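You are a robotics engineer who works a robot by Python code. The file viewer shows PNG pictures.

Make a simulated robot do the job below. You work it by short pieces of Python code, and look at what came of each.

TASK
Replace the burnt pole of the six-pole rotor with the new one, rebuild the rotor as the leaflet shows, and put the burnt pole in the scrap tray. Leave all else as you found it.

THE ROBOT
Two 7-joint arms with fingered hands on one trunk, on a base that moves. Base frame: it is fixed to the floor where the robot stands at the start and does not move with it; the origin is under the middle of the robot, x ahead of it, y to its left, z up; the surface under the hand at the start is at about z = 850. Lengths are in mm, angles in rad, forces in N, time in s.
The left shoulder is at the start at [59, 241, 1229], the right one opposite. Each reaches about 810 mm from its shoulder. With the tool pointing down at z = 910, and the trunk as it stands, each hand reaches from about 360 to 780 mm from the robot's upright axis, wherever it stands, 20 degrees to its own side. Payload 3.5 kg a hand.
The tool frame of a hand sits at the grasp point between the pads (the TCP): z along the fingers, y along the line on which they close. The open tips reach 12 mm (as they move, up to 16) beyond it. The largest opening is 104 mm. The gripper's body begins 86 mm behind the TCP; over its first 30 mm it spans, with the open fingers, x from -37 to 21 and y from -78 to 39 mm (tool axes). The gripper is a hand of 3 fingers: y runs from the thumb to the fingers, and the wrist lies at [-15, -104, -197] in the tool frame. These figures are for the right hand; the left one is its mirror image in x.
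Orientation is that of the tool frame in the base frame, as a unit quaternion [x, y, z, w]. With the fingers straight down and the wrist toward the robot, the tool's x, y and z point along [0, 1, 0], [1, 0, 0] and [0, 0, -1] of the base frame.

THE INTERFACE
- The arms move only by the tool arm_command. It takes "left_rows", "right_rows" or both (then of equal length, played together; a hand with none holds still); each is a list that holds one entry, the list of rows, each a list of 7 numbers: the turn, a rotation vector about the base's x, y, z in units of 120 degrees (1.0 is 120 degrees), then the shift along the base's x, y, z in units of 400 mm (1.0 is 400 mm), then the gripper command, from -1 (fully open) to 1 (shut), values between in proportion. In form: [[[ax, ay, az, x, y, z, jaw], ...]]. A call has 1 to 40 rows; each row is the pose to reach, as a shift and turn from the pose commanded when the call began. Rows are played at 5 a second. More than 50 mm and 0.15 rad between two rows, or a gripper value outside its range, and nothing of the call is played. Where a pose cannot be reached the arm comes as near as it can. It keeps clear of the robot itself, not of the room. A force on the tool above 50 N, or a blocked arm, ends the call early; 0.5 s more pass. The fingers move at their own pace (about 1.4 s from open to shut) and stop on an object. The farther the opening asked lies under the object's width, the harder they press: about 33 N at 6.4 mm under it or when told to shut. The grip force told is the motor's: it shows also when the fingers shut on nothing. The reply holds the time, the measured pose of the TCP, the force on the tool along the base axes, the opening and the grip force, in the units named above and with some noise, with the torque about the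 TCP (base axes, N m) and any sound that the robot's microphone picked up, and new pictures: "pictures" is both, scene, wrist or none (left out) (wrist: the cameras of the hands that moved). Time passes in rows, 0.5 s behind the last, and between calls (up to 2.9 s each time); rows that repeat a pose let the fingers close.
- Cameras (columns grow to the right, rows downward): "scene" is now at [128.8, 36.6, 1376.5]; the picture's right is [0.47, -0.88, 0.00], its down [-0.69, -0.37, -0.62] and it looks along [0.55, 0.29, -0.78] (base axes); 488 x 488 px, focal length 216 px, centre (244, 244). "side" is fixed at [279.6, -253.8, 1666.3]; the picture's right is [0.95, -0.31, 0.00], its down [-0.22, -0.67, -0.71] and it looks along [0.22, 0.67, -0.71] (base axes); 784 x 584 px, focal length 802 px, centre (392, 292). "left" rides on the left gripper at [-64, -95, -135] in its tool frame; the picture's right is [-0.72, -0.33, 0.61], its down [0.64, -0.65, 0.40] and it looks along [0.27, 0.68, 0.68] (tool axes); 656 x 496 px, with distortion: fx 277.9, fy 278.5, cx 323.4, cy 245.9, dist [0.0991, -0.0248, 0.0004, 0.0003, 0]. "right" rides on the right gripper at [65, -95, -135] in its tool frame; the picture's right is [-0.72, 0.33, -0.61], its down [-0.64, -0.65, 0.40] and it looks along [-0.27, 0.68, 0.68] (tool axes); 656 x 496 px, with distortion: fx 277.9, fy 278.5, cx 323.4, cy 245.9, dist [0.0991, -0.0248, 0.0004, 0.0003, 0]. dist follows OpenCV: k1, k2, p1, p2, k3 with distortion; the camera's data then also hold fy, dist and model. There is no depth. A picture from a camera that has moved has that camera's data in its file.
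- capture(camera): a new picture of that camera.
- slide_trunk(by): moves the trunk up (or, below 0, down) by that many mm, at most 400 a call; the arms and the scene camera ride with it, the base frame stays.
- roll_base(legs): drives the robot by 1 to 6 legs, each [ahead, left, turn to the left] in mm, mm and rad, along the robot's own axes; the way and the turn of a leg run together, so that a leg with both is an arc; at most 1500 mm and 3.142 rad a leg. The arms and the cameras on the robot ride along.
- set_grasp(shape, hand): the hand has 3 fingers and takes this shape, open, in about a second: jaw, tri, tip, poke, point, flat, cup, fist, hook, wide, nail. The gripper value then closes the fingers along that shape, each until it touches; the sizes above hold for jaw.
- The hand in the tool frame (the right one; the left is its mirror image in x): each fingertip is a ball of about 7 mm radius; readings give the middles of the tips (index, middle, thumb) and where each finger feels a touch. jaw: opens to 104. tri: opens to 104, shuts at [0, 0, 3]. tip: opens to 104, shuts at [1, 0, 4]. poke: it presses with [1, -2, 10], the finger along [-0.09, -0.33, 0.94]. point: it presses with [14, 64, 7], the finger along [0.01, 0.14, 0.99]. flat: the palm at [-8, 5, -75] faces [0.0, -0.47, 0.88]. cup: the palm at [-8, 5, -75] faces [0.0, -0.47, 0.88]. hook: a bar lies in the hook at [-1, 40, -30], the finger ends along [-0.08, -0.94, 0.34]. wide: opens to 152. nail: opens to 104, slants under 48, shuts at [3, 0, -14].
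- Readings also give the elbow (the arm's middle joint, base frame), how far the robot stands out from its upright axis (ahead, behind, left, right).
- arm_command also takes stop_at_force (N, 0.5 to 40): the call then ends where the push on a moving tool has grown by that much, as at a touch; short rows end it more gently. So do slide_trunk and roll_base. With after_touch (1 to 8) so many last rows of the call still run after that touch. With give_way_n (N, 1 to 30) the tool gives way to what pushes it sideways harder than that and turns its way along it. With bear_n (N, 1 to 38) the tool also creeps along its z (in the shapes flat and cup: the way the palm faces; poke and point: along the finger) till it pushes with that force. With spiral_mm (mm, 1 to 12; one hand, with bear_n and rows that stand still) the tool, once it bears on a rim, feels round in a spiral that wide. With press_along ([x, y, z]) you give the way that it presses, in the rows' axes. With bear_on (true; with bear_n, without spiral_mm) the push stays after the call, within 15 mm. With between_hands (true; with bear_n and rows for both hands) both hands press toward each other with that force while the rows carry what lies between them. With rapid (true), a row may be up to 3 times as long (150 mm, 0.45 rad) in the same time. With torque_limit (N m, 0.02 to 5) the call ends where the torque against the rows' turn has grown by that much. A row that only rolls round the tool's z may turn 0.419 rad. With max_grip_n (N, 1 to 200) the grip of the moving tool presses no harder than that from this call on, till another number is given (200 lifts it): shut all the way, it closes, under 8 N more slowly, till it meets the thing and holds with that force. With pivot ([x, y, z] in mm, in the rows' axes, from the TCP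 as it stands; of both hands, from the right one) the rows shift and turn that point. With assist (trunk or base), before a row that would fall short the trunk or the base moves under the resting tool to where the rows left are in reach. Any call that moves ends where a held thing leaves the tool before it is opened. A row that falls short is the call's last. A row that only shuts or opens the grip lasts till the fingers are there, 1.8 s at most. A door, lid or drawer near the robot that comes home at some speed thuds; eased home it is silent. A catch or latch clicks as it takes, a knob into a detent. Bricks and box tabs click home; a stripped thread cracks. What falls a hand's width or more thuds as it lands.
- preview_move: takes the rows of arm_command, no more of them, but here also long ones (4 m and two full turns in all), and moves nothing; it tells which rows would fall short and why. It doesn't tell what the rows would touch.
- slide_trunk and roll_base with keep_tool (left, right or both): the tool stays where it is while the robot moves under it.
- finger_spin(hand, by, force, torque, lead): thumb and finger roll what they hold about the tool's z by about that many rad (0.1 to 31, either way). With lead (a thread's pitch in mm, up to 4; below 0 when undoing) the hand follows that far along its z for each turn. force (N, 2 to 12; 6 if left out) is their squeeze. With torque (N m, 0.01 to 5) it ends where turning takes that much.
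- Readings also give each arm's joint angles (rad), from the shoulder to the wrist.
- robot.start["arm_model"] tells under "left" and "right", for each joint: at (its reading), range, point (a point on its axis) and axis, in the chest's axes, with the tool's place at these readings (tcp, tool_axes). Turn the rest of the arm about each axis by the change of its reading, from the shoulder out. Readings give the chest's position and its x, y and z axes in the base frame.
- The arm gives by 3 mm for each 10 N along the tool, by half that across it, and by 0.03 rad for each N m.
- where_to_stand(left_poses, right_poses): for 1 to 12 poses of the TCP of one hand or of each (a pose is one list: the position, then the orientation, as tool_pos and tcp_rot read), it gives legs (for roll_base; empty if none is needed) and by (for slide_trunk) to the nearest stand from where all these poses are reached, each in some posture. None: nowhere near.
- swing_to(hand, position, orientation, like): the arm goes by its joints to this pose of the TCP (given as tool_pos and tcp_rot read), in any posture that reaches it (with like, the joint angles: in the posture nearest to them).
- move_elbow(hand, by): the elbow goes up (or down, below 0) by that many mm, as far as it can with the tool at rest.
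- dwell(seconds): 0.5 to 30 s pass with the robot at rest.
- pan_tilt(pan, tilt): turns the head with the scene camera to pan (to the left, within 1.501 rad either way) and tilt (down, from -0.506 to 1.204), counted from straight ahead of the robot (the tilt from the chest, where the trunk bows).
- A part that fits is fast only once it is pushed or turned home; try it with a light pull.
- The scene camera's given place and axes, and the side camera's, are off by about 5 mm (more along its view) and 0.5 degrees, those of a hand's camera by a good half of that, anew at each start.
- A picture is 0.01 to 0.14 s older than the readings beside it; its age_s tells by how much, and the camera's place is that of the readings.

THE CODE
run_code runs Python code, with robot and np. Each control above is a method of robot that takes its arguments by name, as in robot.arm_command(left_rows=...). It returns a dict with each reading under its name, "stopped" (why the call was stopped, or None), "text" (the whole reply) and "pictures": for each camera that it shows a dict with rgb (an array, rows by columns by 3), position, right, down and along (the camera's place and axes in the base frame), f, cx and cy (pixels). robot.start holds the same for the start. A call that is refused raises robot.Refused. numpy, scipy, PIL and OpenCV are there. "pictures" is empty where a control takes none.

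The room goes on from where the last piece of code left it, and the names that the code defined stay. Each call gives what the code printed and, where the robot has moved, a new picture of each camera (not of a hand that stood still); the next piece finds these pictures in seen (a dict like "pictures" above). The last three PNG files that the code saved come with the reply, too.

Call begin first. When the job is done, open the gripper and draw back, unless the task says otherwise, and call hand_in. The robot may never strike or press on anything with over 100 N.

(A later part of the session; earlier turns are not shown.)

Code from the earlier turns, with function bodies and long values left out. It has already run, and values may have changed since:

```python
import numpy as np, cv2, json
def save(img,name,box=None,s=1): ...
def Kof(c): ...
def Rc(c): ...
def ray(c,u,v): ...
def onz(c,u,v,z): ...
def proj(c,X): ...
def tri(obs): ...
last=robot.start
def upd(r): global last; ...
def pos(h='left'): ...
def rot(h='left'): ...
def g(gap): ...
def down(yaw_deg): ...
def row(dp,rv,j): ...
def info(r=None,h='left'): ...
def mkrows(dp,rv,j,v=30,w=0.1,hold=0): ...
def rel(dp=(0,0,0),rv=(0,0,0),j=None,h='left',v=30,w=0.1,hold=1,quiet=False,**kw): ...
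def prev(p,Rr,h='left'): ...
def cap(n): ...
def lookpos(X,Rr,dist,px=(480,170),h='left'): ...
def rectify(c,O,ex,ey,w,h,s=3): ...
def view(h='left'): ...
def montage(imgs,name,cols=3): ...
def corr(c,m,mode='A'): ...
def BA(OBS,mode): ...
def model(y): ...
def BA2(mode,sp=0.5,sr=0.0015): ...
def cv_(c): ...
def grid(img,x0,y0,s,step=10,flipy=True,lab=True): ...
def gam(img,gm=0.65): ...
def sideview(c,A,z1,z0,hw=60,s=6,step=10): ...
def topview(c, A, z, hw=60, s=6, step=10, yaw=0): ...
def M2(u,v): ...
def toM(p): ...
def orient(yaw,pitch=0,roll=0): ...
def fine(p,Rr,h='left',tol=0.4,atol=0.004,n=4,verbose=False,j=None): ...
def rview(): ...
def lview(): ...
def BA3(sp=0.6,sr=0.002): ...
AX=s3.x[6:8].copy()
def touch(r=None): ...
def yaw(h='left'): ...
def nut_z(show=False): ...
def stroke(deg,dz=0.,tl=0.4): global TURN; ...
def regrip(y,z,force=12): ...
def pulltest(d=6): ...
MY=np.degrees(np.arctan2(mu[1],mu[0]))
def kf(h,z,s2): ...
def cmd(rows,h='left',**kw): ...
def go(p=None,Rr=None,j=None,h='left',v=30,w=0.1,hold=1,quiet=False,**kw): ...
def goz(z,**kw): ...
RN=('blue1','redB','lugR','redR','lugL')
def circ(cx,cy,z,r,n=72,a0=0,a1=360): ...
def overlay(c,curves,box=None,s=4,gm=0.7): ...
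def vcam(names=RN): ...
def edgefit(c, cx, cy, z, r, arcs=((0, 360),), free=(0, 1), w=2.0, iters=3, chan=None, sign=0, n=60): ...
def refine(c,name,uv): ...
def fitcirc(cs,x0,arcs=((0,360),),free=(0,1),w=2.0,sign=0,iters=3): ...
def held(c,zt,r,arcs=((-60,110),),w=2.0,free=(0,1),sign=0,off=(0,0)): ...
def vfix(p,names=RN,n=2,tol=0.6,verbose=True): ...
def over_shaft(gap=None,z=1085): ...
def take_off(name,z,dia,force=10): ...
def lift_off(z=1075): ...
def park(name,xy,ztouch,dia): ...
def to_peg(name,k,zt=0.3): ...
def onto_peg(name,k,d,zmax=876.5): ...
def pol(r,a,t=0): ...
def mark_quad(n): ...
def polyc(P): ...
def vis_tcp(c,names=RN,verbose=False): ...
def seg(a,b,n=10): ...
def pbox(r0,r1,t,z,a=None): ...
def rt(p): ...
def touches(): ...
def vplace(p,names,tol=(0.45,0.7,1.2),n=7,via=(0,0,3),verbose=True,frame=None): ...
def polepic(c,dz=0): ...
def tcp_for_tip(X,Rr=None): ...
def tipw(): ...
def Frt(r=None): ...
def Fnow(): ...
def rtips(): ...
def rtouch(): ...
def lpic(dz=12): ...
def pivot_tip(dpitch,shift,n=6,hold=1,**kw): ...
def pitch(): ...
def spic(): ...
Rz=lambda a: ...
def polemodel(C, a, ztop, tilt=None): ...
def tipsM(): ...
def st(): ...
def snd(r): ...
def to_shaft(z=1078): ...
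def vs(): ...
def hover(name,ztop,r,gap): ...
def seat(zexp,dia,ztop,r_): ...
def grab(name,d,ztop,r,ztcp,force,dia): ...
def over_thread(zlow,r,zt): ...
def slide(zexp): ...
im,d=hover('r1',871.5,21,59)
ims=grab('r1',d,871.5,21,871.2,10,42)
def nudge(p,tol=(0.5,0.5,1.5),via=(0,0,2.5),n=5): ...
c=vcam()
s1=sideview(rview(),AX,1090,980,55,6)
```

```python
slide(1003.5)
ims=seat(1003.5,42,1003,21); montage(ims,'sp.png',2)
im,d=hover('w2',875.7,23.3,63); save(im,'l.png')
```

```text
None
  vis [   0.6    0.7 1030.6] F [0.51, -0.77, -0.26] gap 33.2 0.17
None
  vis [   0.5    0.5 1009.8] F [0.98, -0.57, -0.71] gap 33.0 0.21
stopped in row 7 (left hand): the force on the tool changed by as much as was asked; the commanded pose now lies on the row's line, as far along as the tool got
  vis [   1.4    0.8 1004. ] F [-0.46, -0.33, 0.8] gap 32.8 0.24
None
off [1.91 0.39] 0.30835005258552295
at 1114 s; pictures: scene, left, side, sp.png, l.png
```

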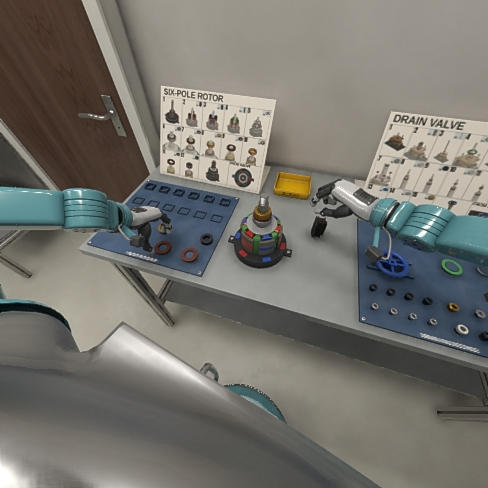

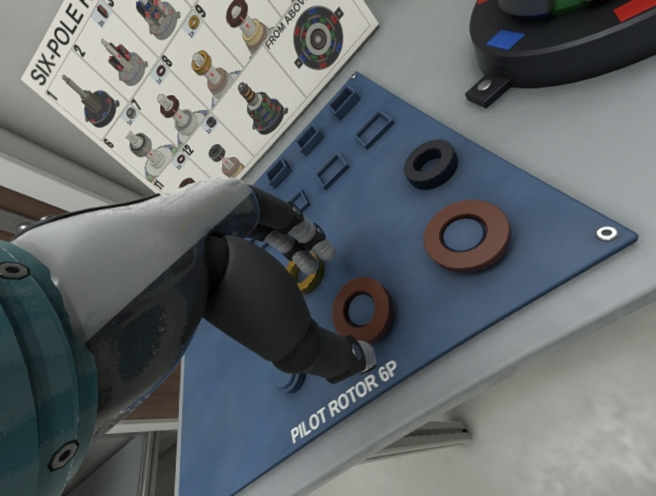

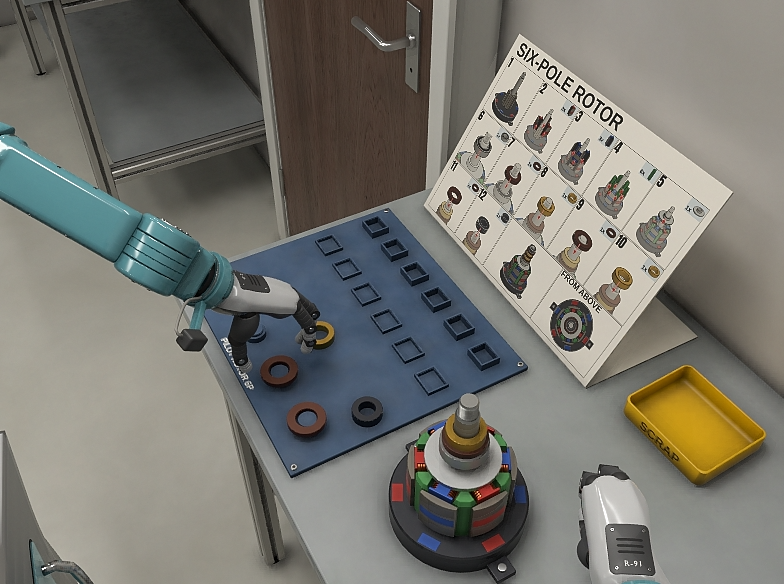

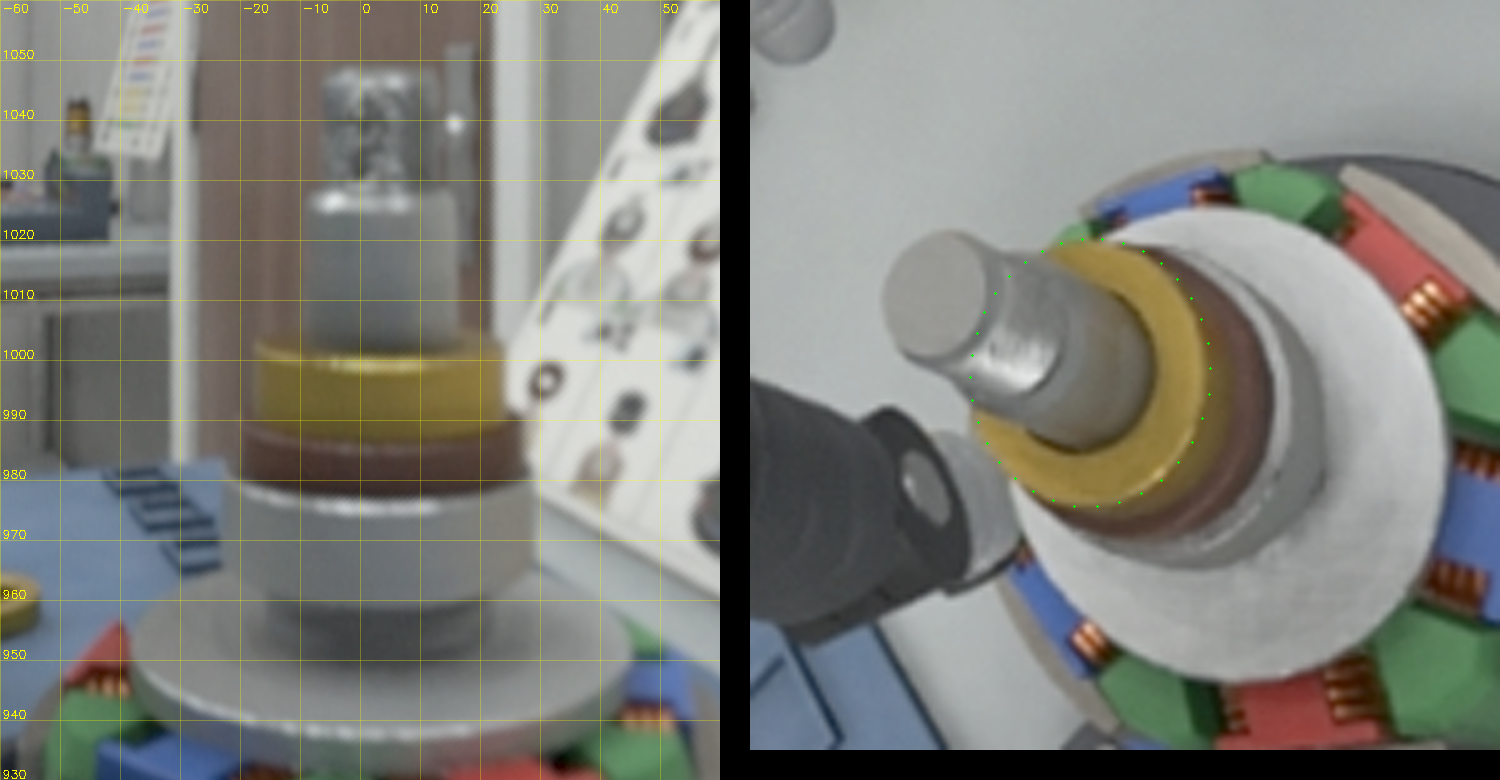

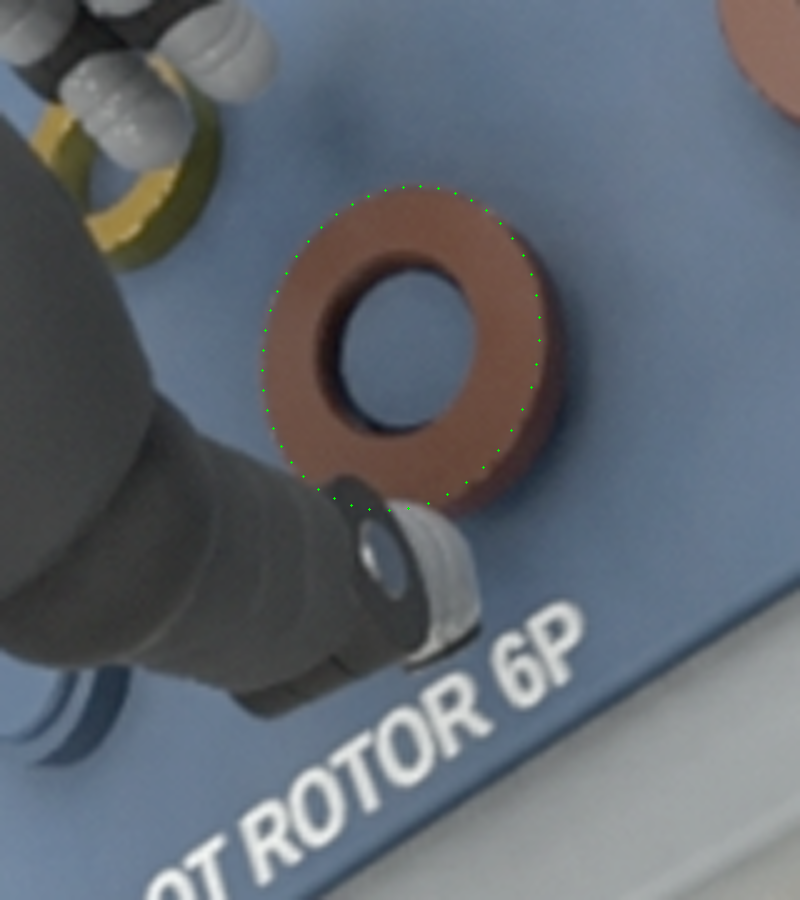

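```python
def over_thread(zlow,r,zt,off=(0.3,0)):
    assert len([q for q in last['left_touch'] if q is not None])==3
    to_shaft(1068)
    s0=sideview(rview(),AX,1090,980,55,5.5)
    r_=goz(zlow,v=2.5,stop_at_force=2.5,quiet=True); print(r_['stopped'])
    if not r_['stopped']: nudge(np.r_[AX+off,zlow])
    c=vcam(); s1=sideview(rview(),AX,1090,980,55,5.5)
    montage([s0,s1,overlay(c,[circ(*AX,1048.3,9.75,24),circ(*AX,c['tp'][2]+zt,r,36)],box=(280,230,410,380),s=5)],'sp.png',3)
ims=grab('w2',d,875.7,23.3,875.5,10,47); montage(ims,'l.png',2)
over_thread(1043,23.3,0,off=(0.2,-0.4))
```

```text
off [-0.85  0.17] 0.17585174160329212 [360.7 416.8 888.9]
None [360.5 416.9 876.3]
   tips [[-8.7, 26.7, 3.7], [8.8, 26.5, 3.7], [0.4, -30.6, 2.9]] touch [[-7.0, 21.5, 4.4], [7.9, 20.8, 3.9], [0.2, -24.4, 2.4]] meanF [-0.08, -0.17, -0.06] []
None 38.9
   tips [[-8.7, 26.7, 3.7], [8.8, 26.5, 3.7], [0.4, -30.6, 2.9]] touch [[-6.9, 21.6, 3.9], [7.2, 21.0, 3.9], [0.2, -24.6, 3.3]] meanF [-0.07, 0.08, -0.13] []
held [-1.44 -0.55] 0.1730106561926472
   vis [ 508.57  175.59 1068.2 ] [-0.06 -0.03  0.11] 0.15 est [ 508.57  175.59 1068.2 ]
None
    e [ 0.   -0.25  0.06]
at 1130 s; pictures: scene, left, side, l.png, sp.png
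```

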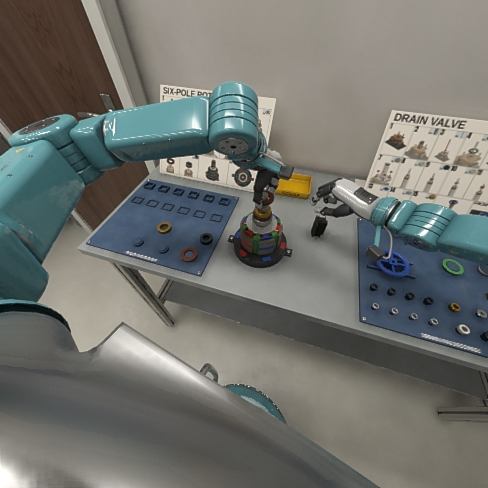

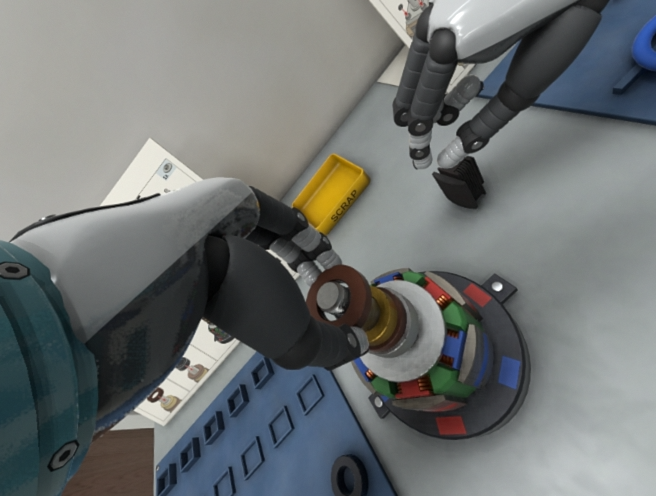

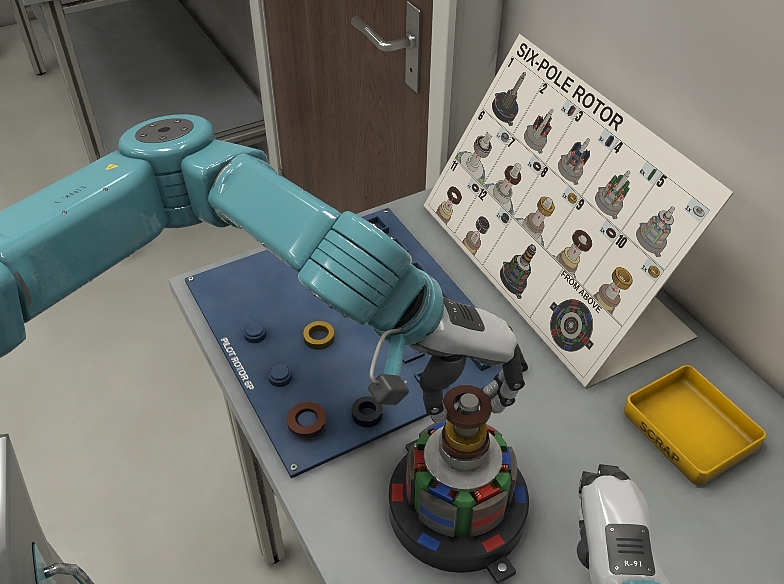

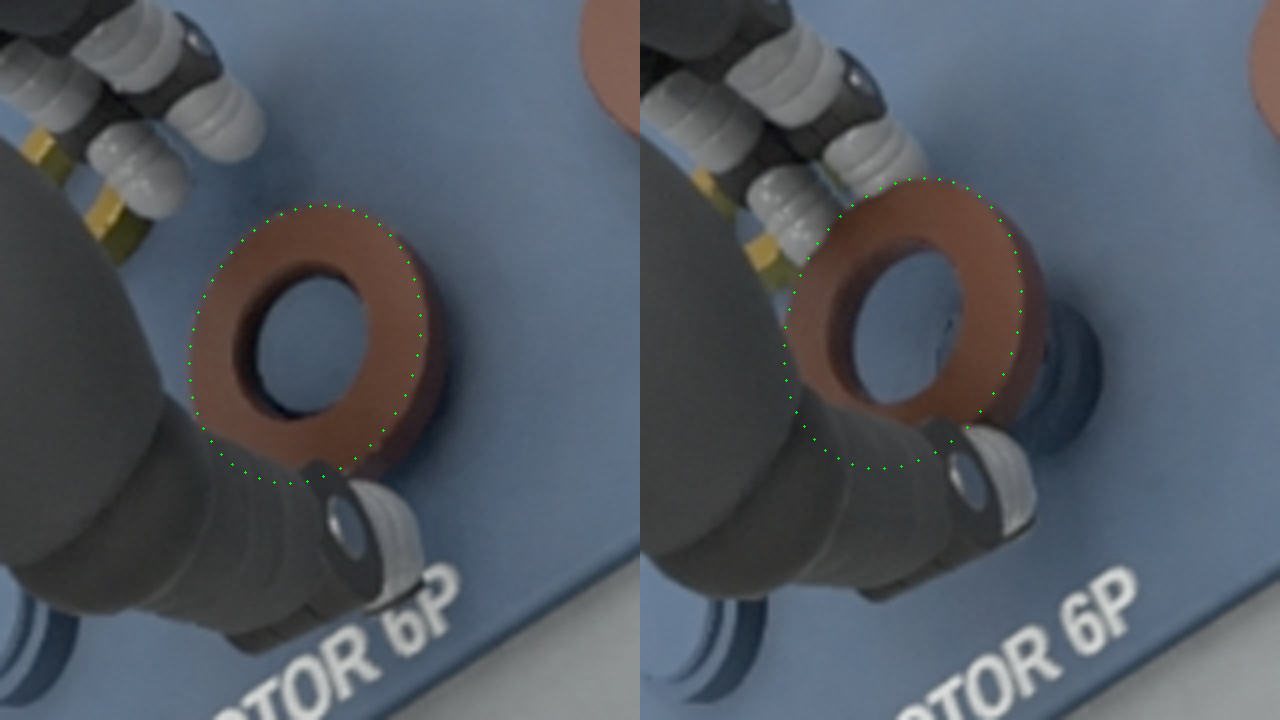

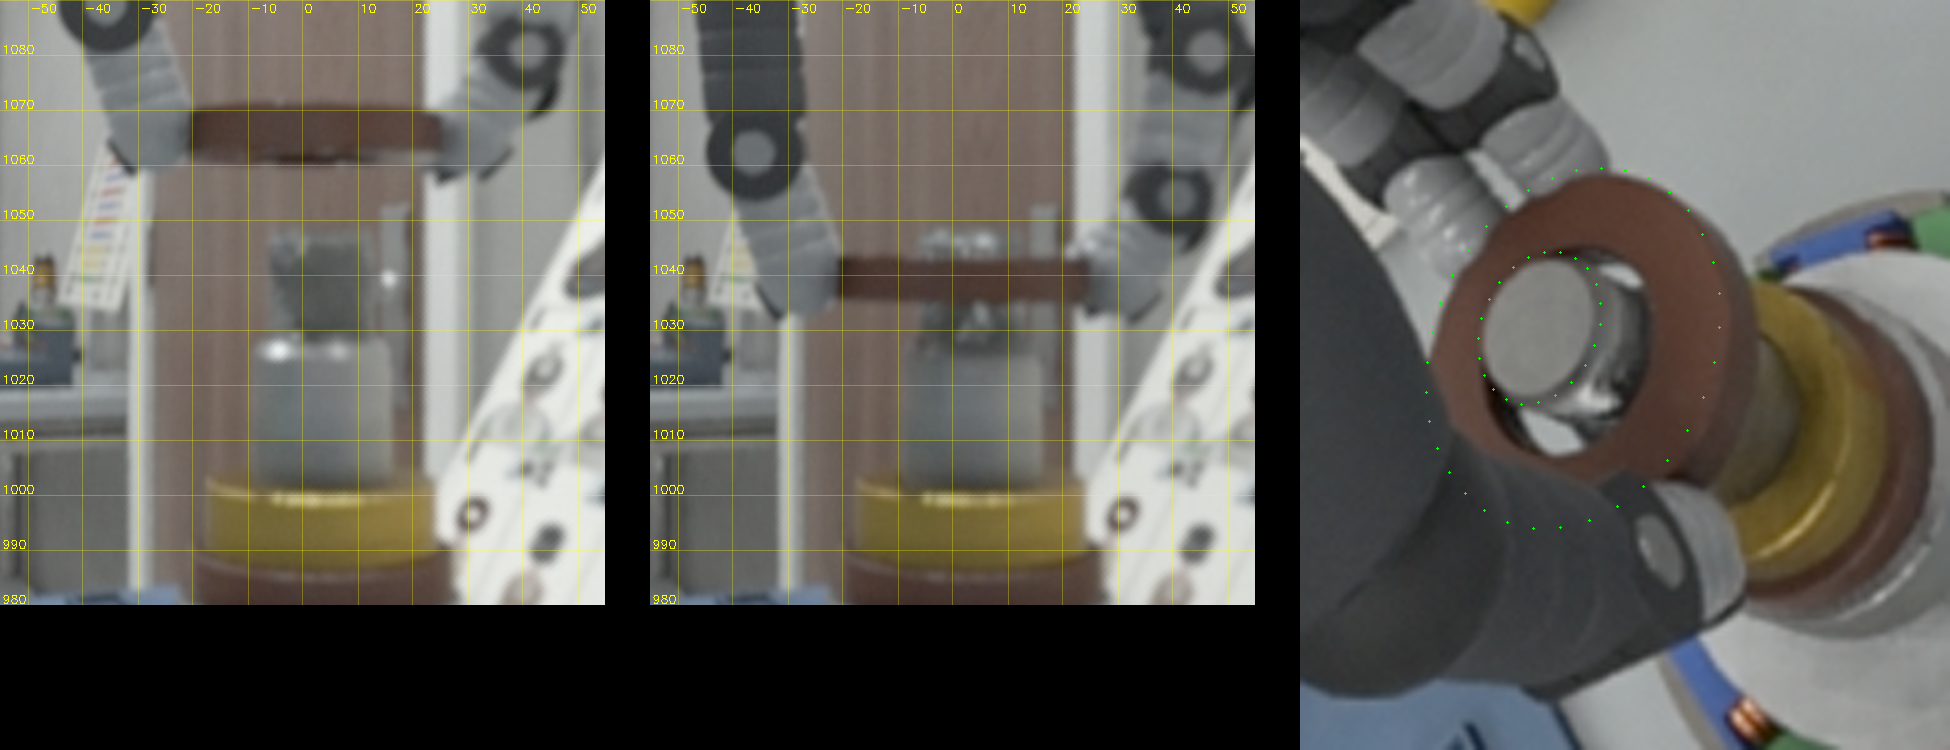

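```python
nudge(np.r_[AX+[1.3,0.1],1043])
slide(1011)
ims=seat(1011,47,1011,23.3); montage(ims,'sp.png',2)
im,d=hover('r2',871.5,21,59); save(im,'l.png')
```

```text
e [ 1.11  0.22 -0.01]
    e [ 0.7  -1.2   1.08]
    e [0.06 0.08 0.89]
None
  vis [   1.5   -0.1 1029.6] F [0.46, 0.35, 0.04] gap 38.1 0.21
None
  vis [   1.3    0.5 1017.5] F [2.72, 0.23, 0.7] gap 38.9 0.23
stopped in row 10 (left hand): the force on the tool changed by as much as was asked; the commanded pose now lies on the row's line, as far along as the tool got
  vis [   1.6    0.6 1010.1] F [0.89, 0.11, 1.54] gap 39.4 0.24
None
off [-3.22 -0.17] 0.21140879118972378
at 1151 s; pictures: scene, left, side, sp.png, l.png
```

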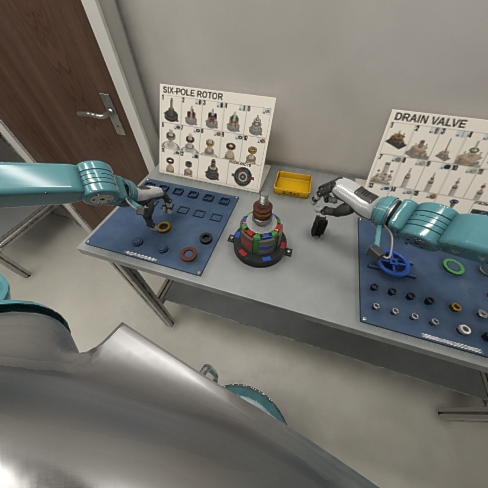

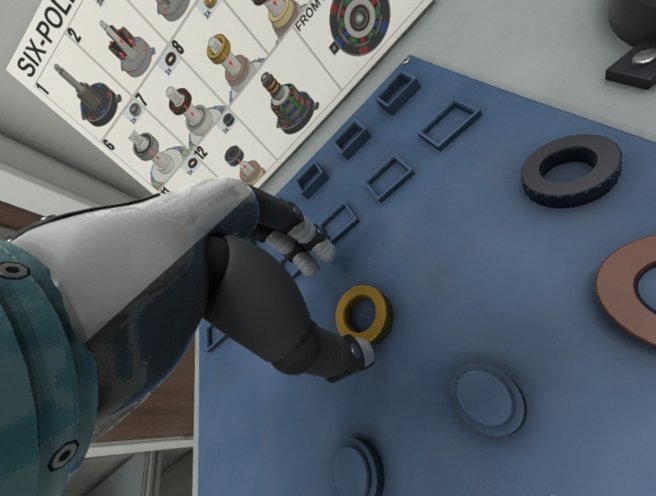

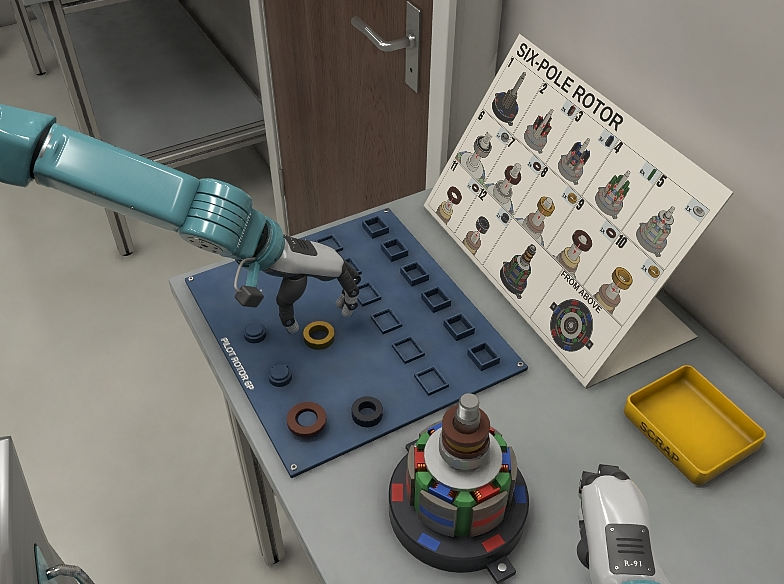

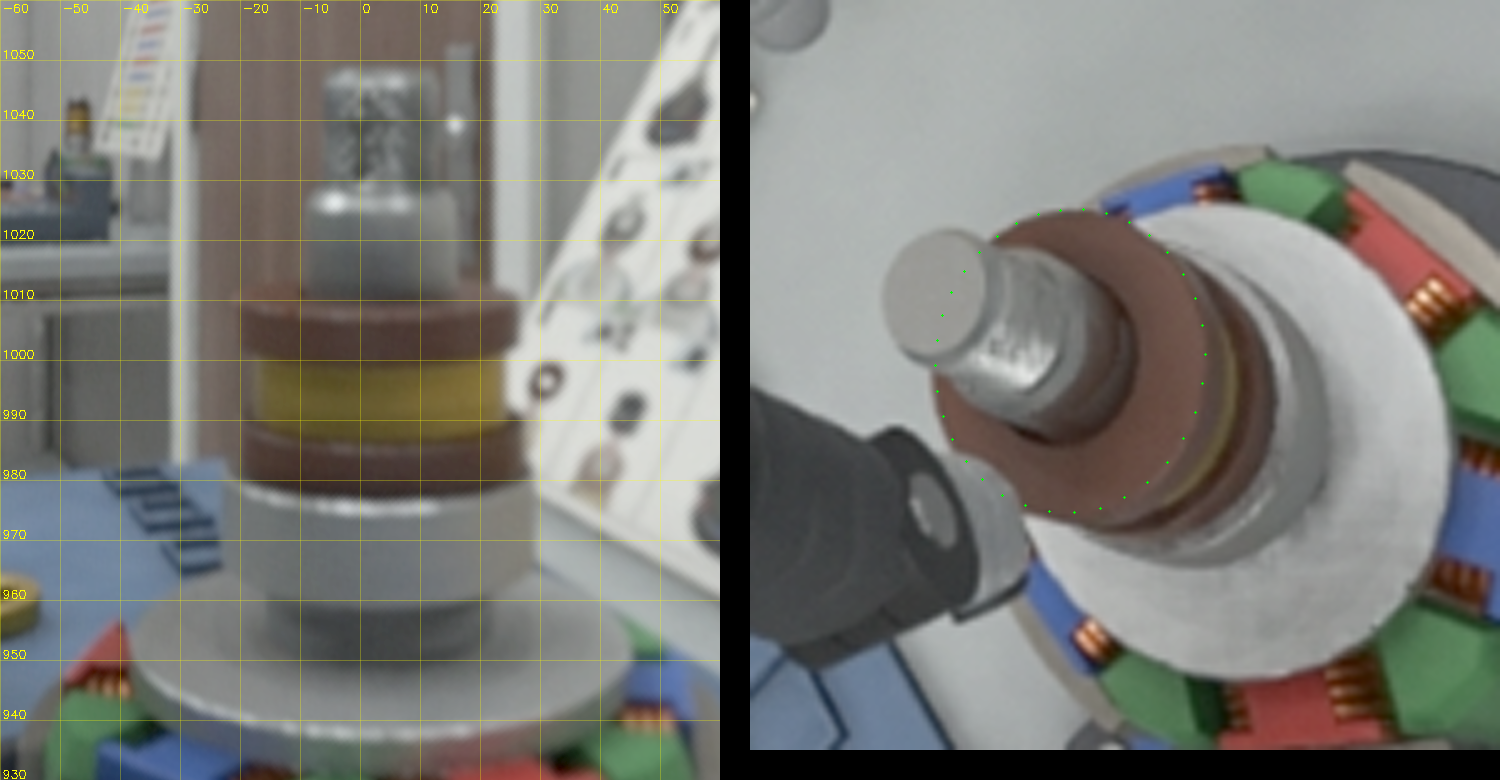

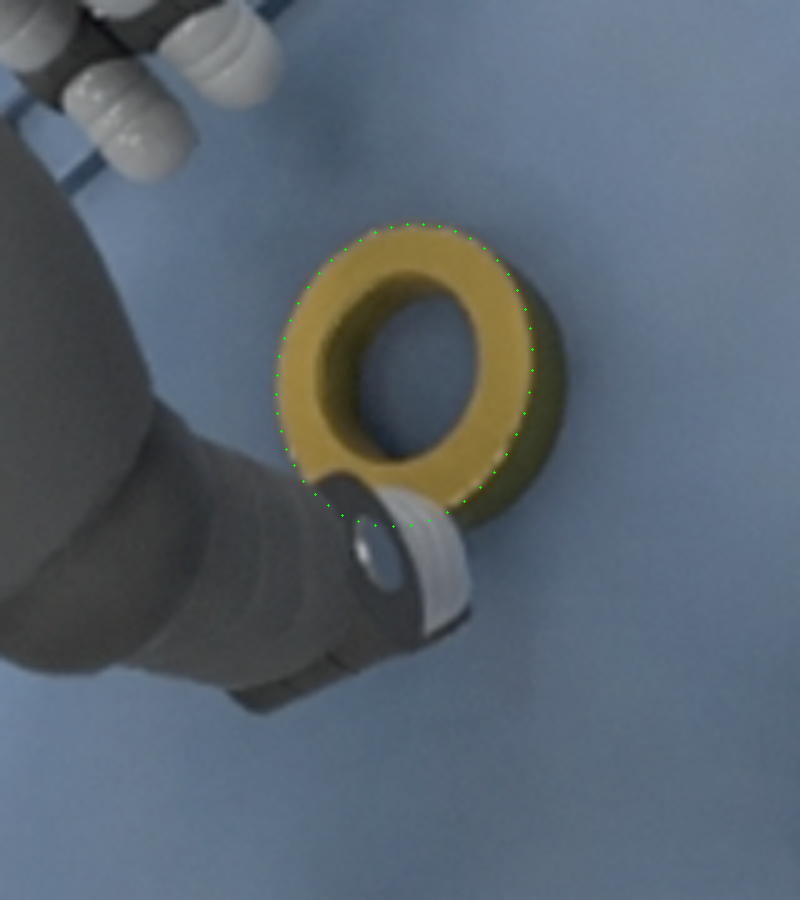

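```python
ims=grab('r2',d,871.5,21,871.2,10,42); montage(ims,'l.png',2)
over_thread(1044,21,-0.3,off=(0.8,0.2))
```

```text
off [ 0.82 -1.58] 0.1718831238240443 [423.2 469.1 886.2]
None [422.9 465.9 870.9]
   tips [[-8.9, 24.2, 3.6], [9.3, 23.4, 3.7], [-0.6, -26.3, 3.1]] touch [[-6.9, 18.7, 4.3], [7.5, 18.8, 4.0], [0.1, -20.2, 2.4]] meanF [0.09, -0.12, 0.15] []
None 34.6
   tips [[-8.9, 24.2, 3.6], [9.3, 23.4, 3.7], [-0.6, -26.3, 3.1]] touch [[-6.4, 17.8, 4.3], [7.0, 18.9, 4.3], [-0.2, -20.3, 2.9]] meanF [0.0, 0.12, -0.9] []
held [-0.91 -0.75] 0.24115383150961714
   vis [ 508.85  175.29 1067.66] [-0.03 -0.02 -0.04] 0.13 est [ 507.68  175.2  1068.33]
None
    e [1.06 0.19 1.4 ]
    e [0.16 0.61 0.3 ]
    e [-0.22 -0.67 -0.03]
    e [-0.4  -0.72  0.49]
    e [-0.6  -0.48 -0.01]
    e [ 0.41 -0.05 -0.51]
at 1173 s; pictures: scene, left, side, l.png, sp.png
```

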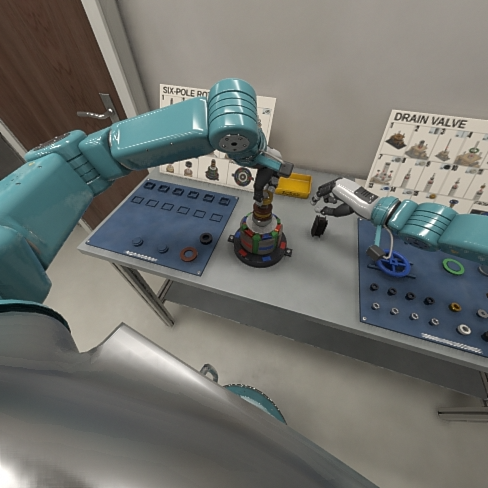

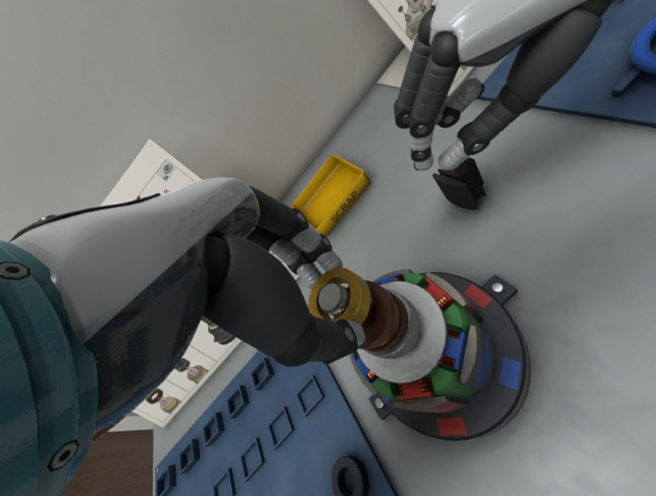

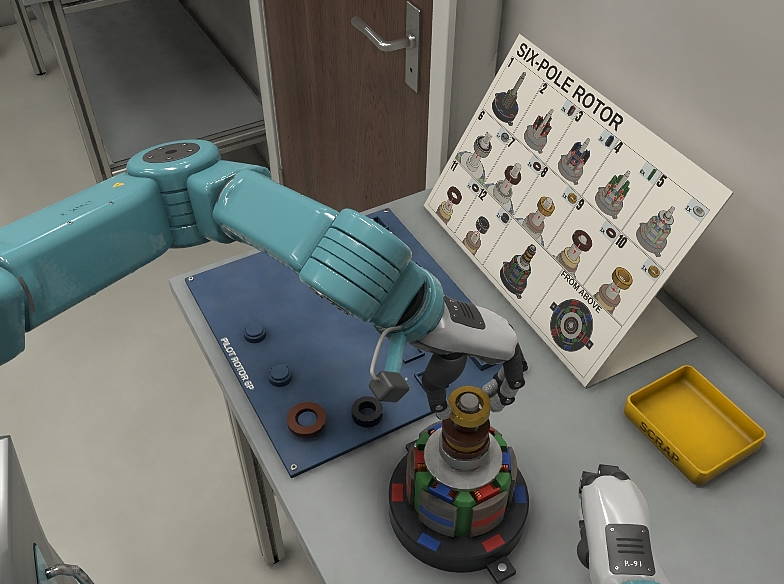

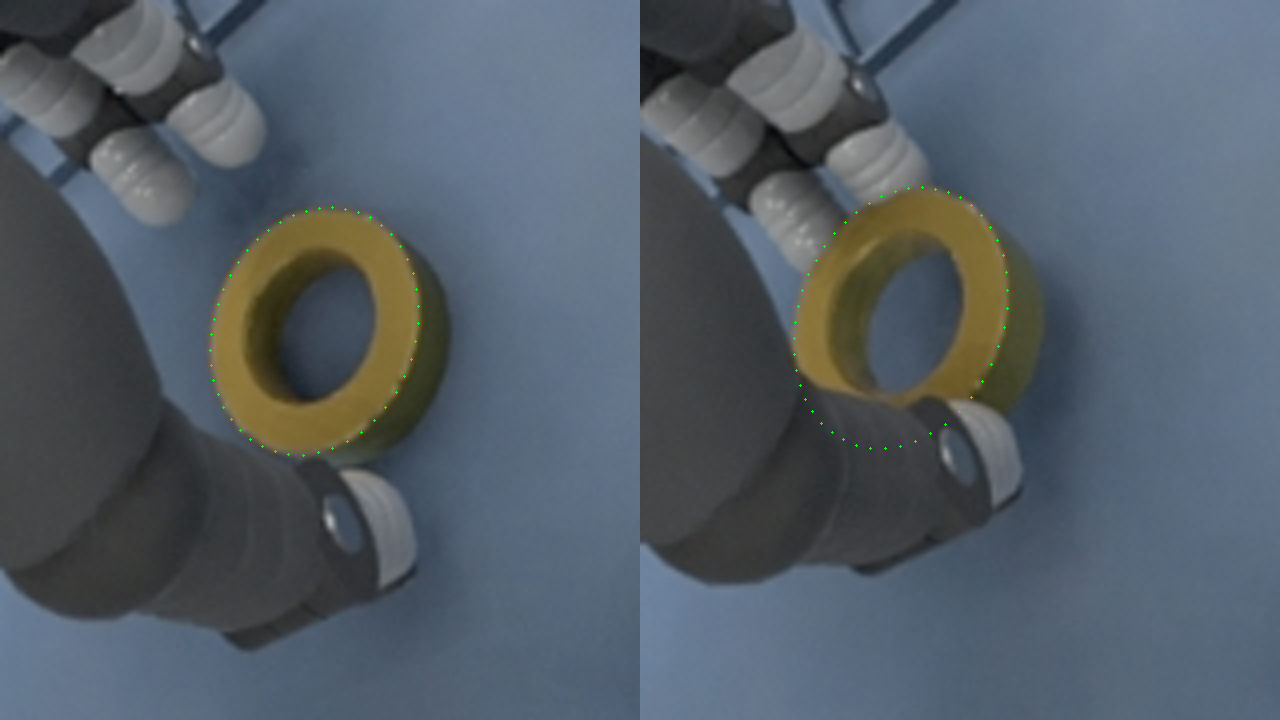

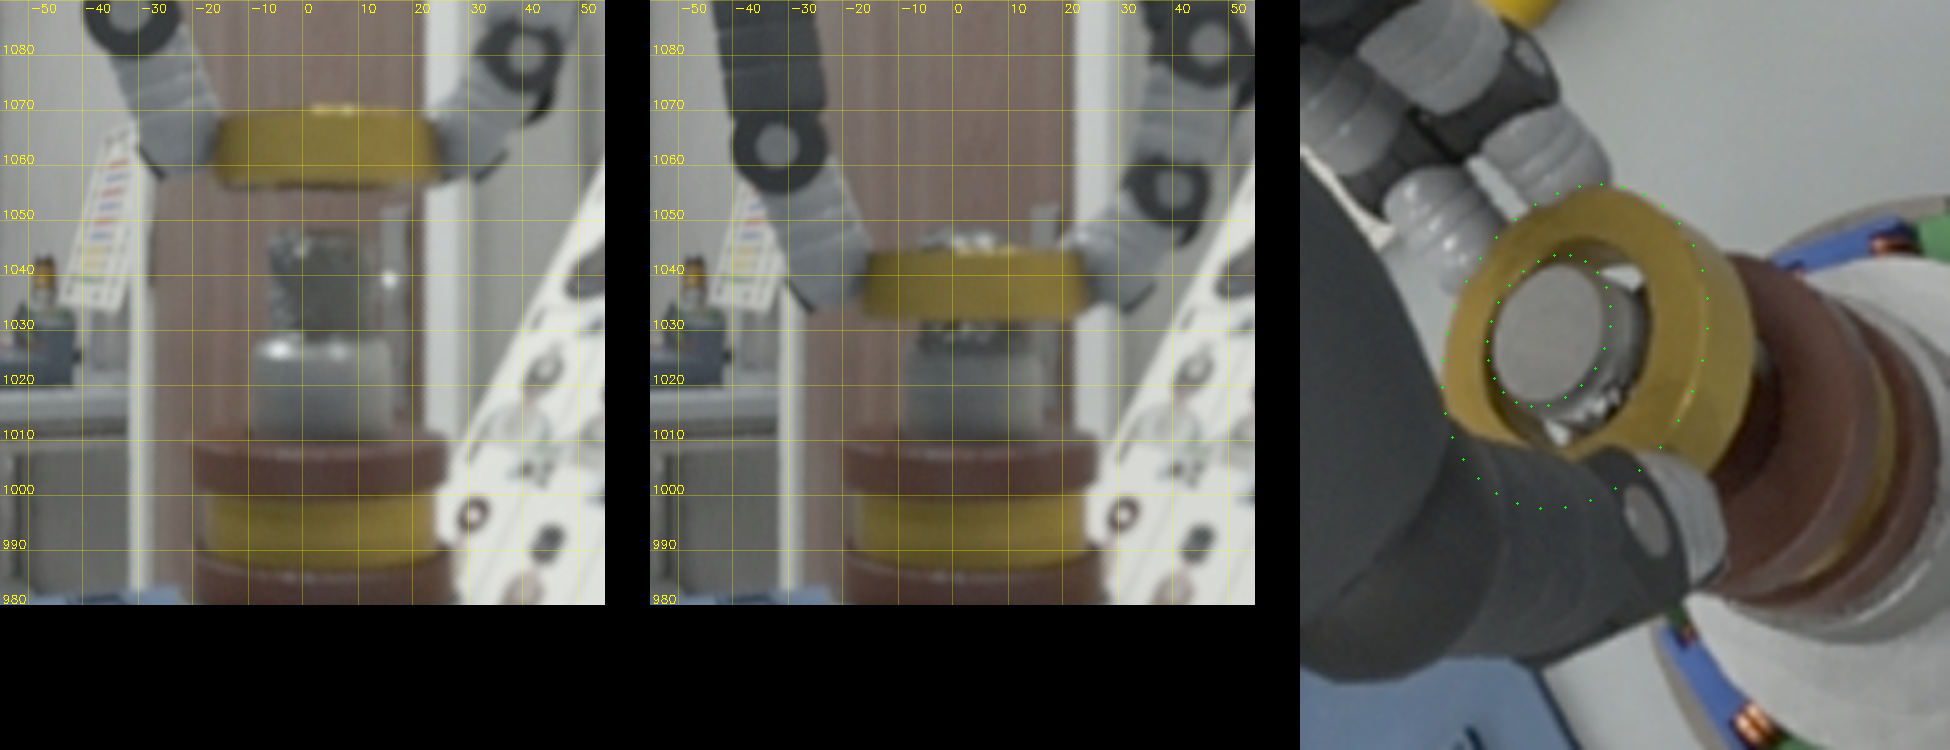

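```python
slide(1023.5)
ims=seat(1023.5,42,1023,21); montage(ims,'sp.png',2)
im,d=hover('w3',875.7,23.3,63); save(im,'l.png')
```

```text
None
  vis [   0.4   -0.3 1030.7] F [-0.32, 0.15, -0.9] gap 35.1 0.18
stopped in row 10 (left hand): the force on the tool changed by as much as was asked; the commanded pose now lies on the row's line, as far along as the tool got
  vis [   0.4   -0.2 1022.5] F [-0.04, 0.33, 0.58] gap 36.2 0.22
None
!! estimate off [375.91 333.04 980.  ] [384.2 332.9 988.4]
off [ 1.61 -1.06] 0.26728227070572697
at 1190 s; pictures: scene, left, side, sp.png, l.png
```

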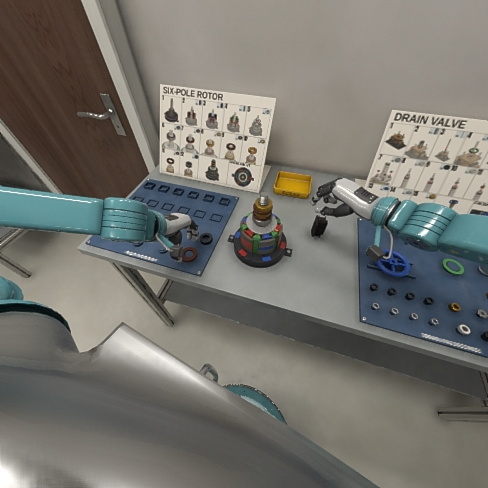

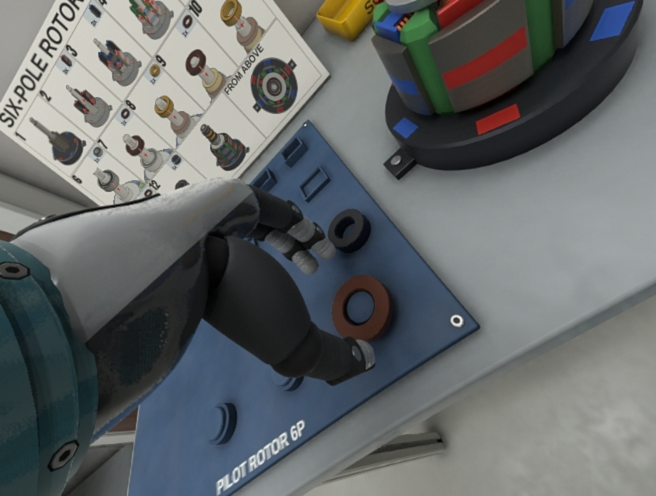

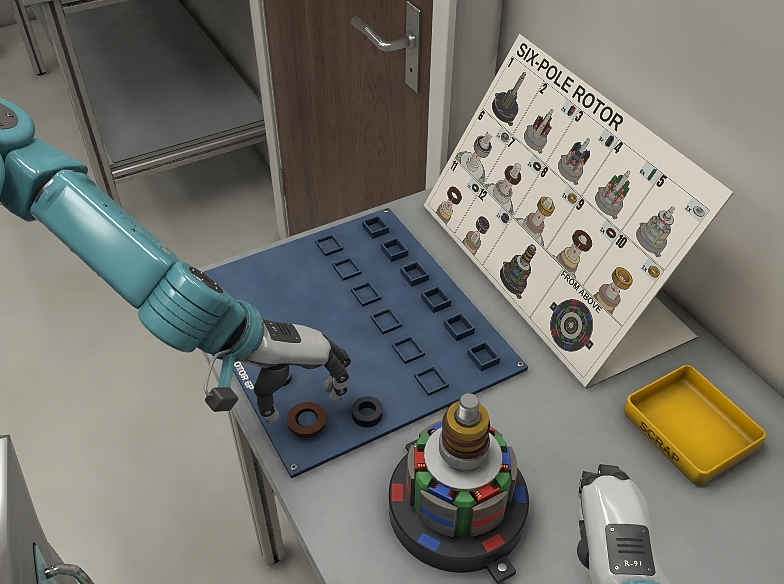

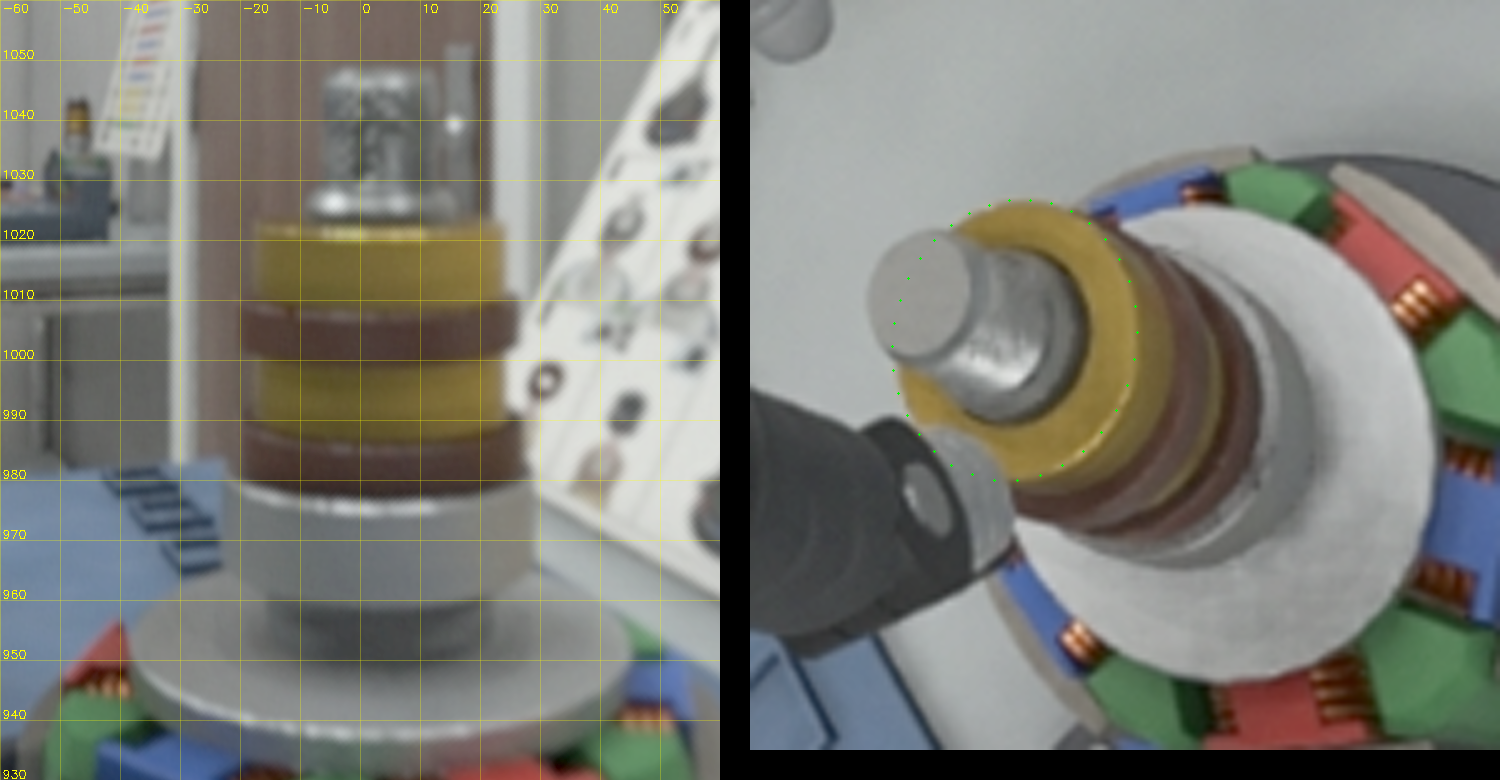

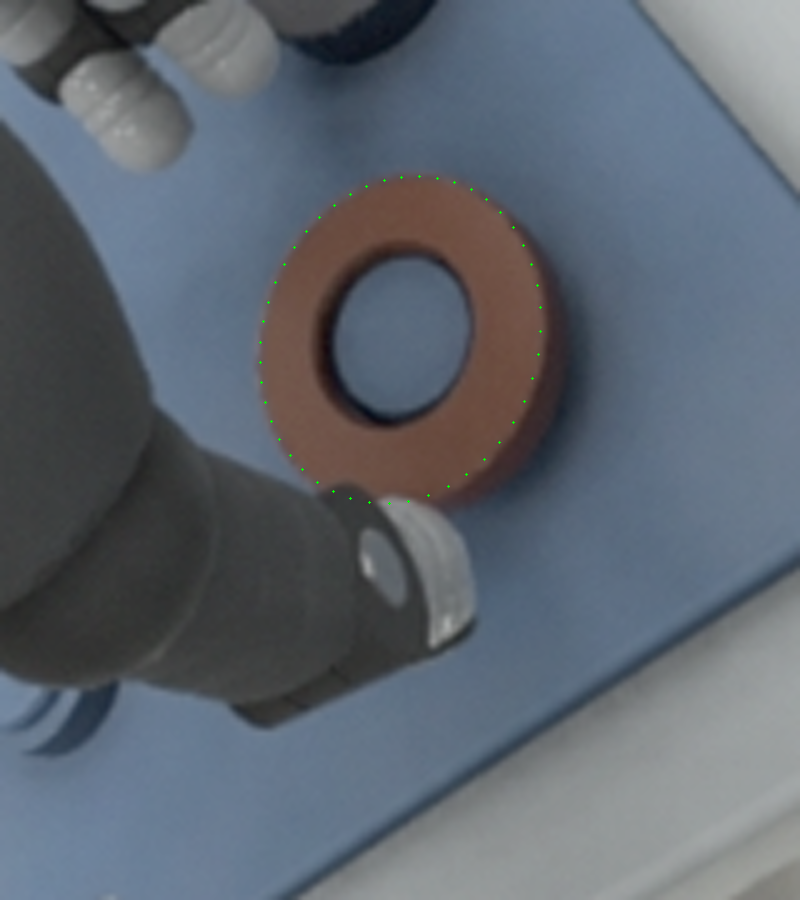

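```python
print(last['left_joint angles'],last['left_elbow'],last['chest position'],robot.start['arm_model']['left']['range'])
ims=grab('w3',d,875.7,23.3,875.5,10,47); montage(ims,'l.png',2)
go(np.r_[M2(80,30),960],down(MY),v=20,quiet=True)
over_thread(1043,23.3,0,off=(0.6,-0.1))
print(last['left_joint angles'],last['left_elbow'])
```

```text
[0.866, 1.497, -1.236, 2.452, 0.496, -1.136, 1.412] [102.7, 541.1, 1187.9] [42.0, -0.2, 1218.6] [[-1.15192, 2.96706], [-0.40143, 2.56563], [-2.56563, 2.56563], [0.03491, 2.51327], [-2.86234, 2.86234], [-2.00713, 2.00713], [-3.00197, 3.00197]]
off [ 0.22 -0.92] 0.18072370368075472 [374.9 333.  890.2]
None [374.8 333.6 874.4]
   tips [[-8.9, 27.7, 4.2], [9.2, 27.9, 4.4], [-0.4, -27.6, 2.9]] touch [[-7.6, 23.5, 4.4], [6.9, 22.8, 4.3], [-0.5, -23.2, 3.0]] meanF [-0.06, 0.14, 0.04] []
None 41.0
   tips [[-8.9, 27.7, 4.2], [9.2, 27.9, 4.4], [-0.4, -27.6, 2.9]] touch [[-8.1, 22.6, 3.4], [7.3, 23.6, 3.9], [0.6, -23.0, 3.3]] meanF [-0.22, 0.13, -0.33] []
held [1.56 0.56] 0.2858060059273191
   vis [ 508.34  174.81 1067.43] [-0.04 -0.04  0.08] 0.11 est [ 507.6   175.34 1068.42]
None
    e [1.06 0.85 1.28]
    e [-0.18 -0.5   0.35]
[1.449, 0.785, -1.171, 2.072, 0.915, -1.606, 1.15] [289.8, 435.4, 1166.6]
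at 1208 s; pictures: scene, left, side, l.png, sp.png
```

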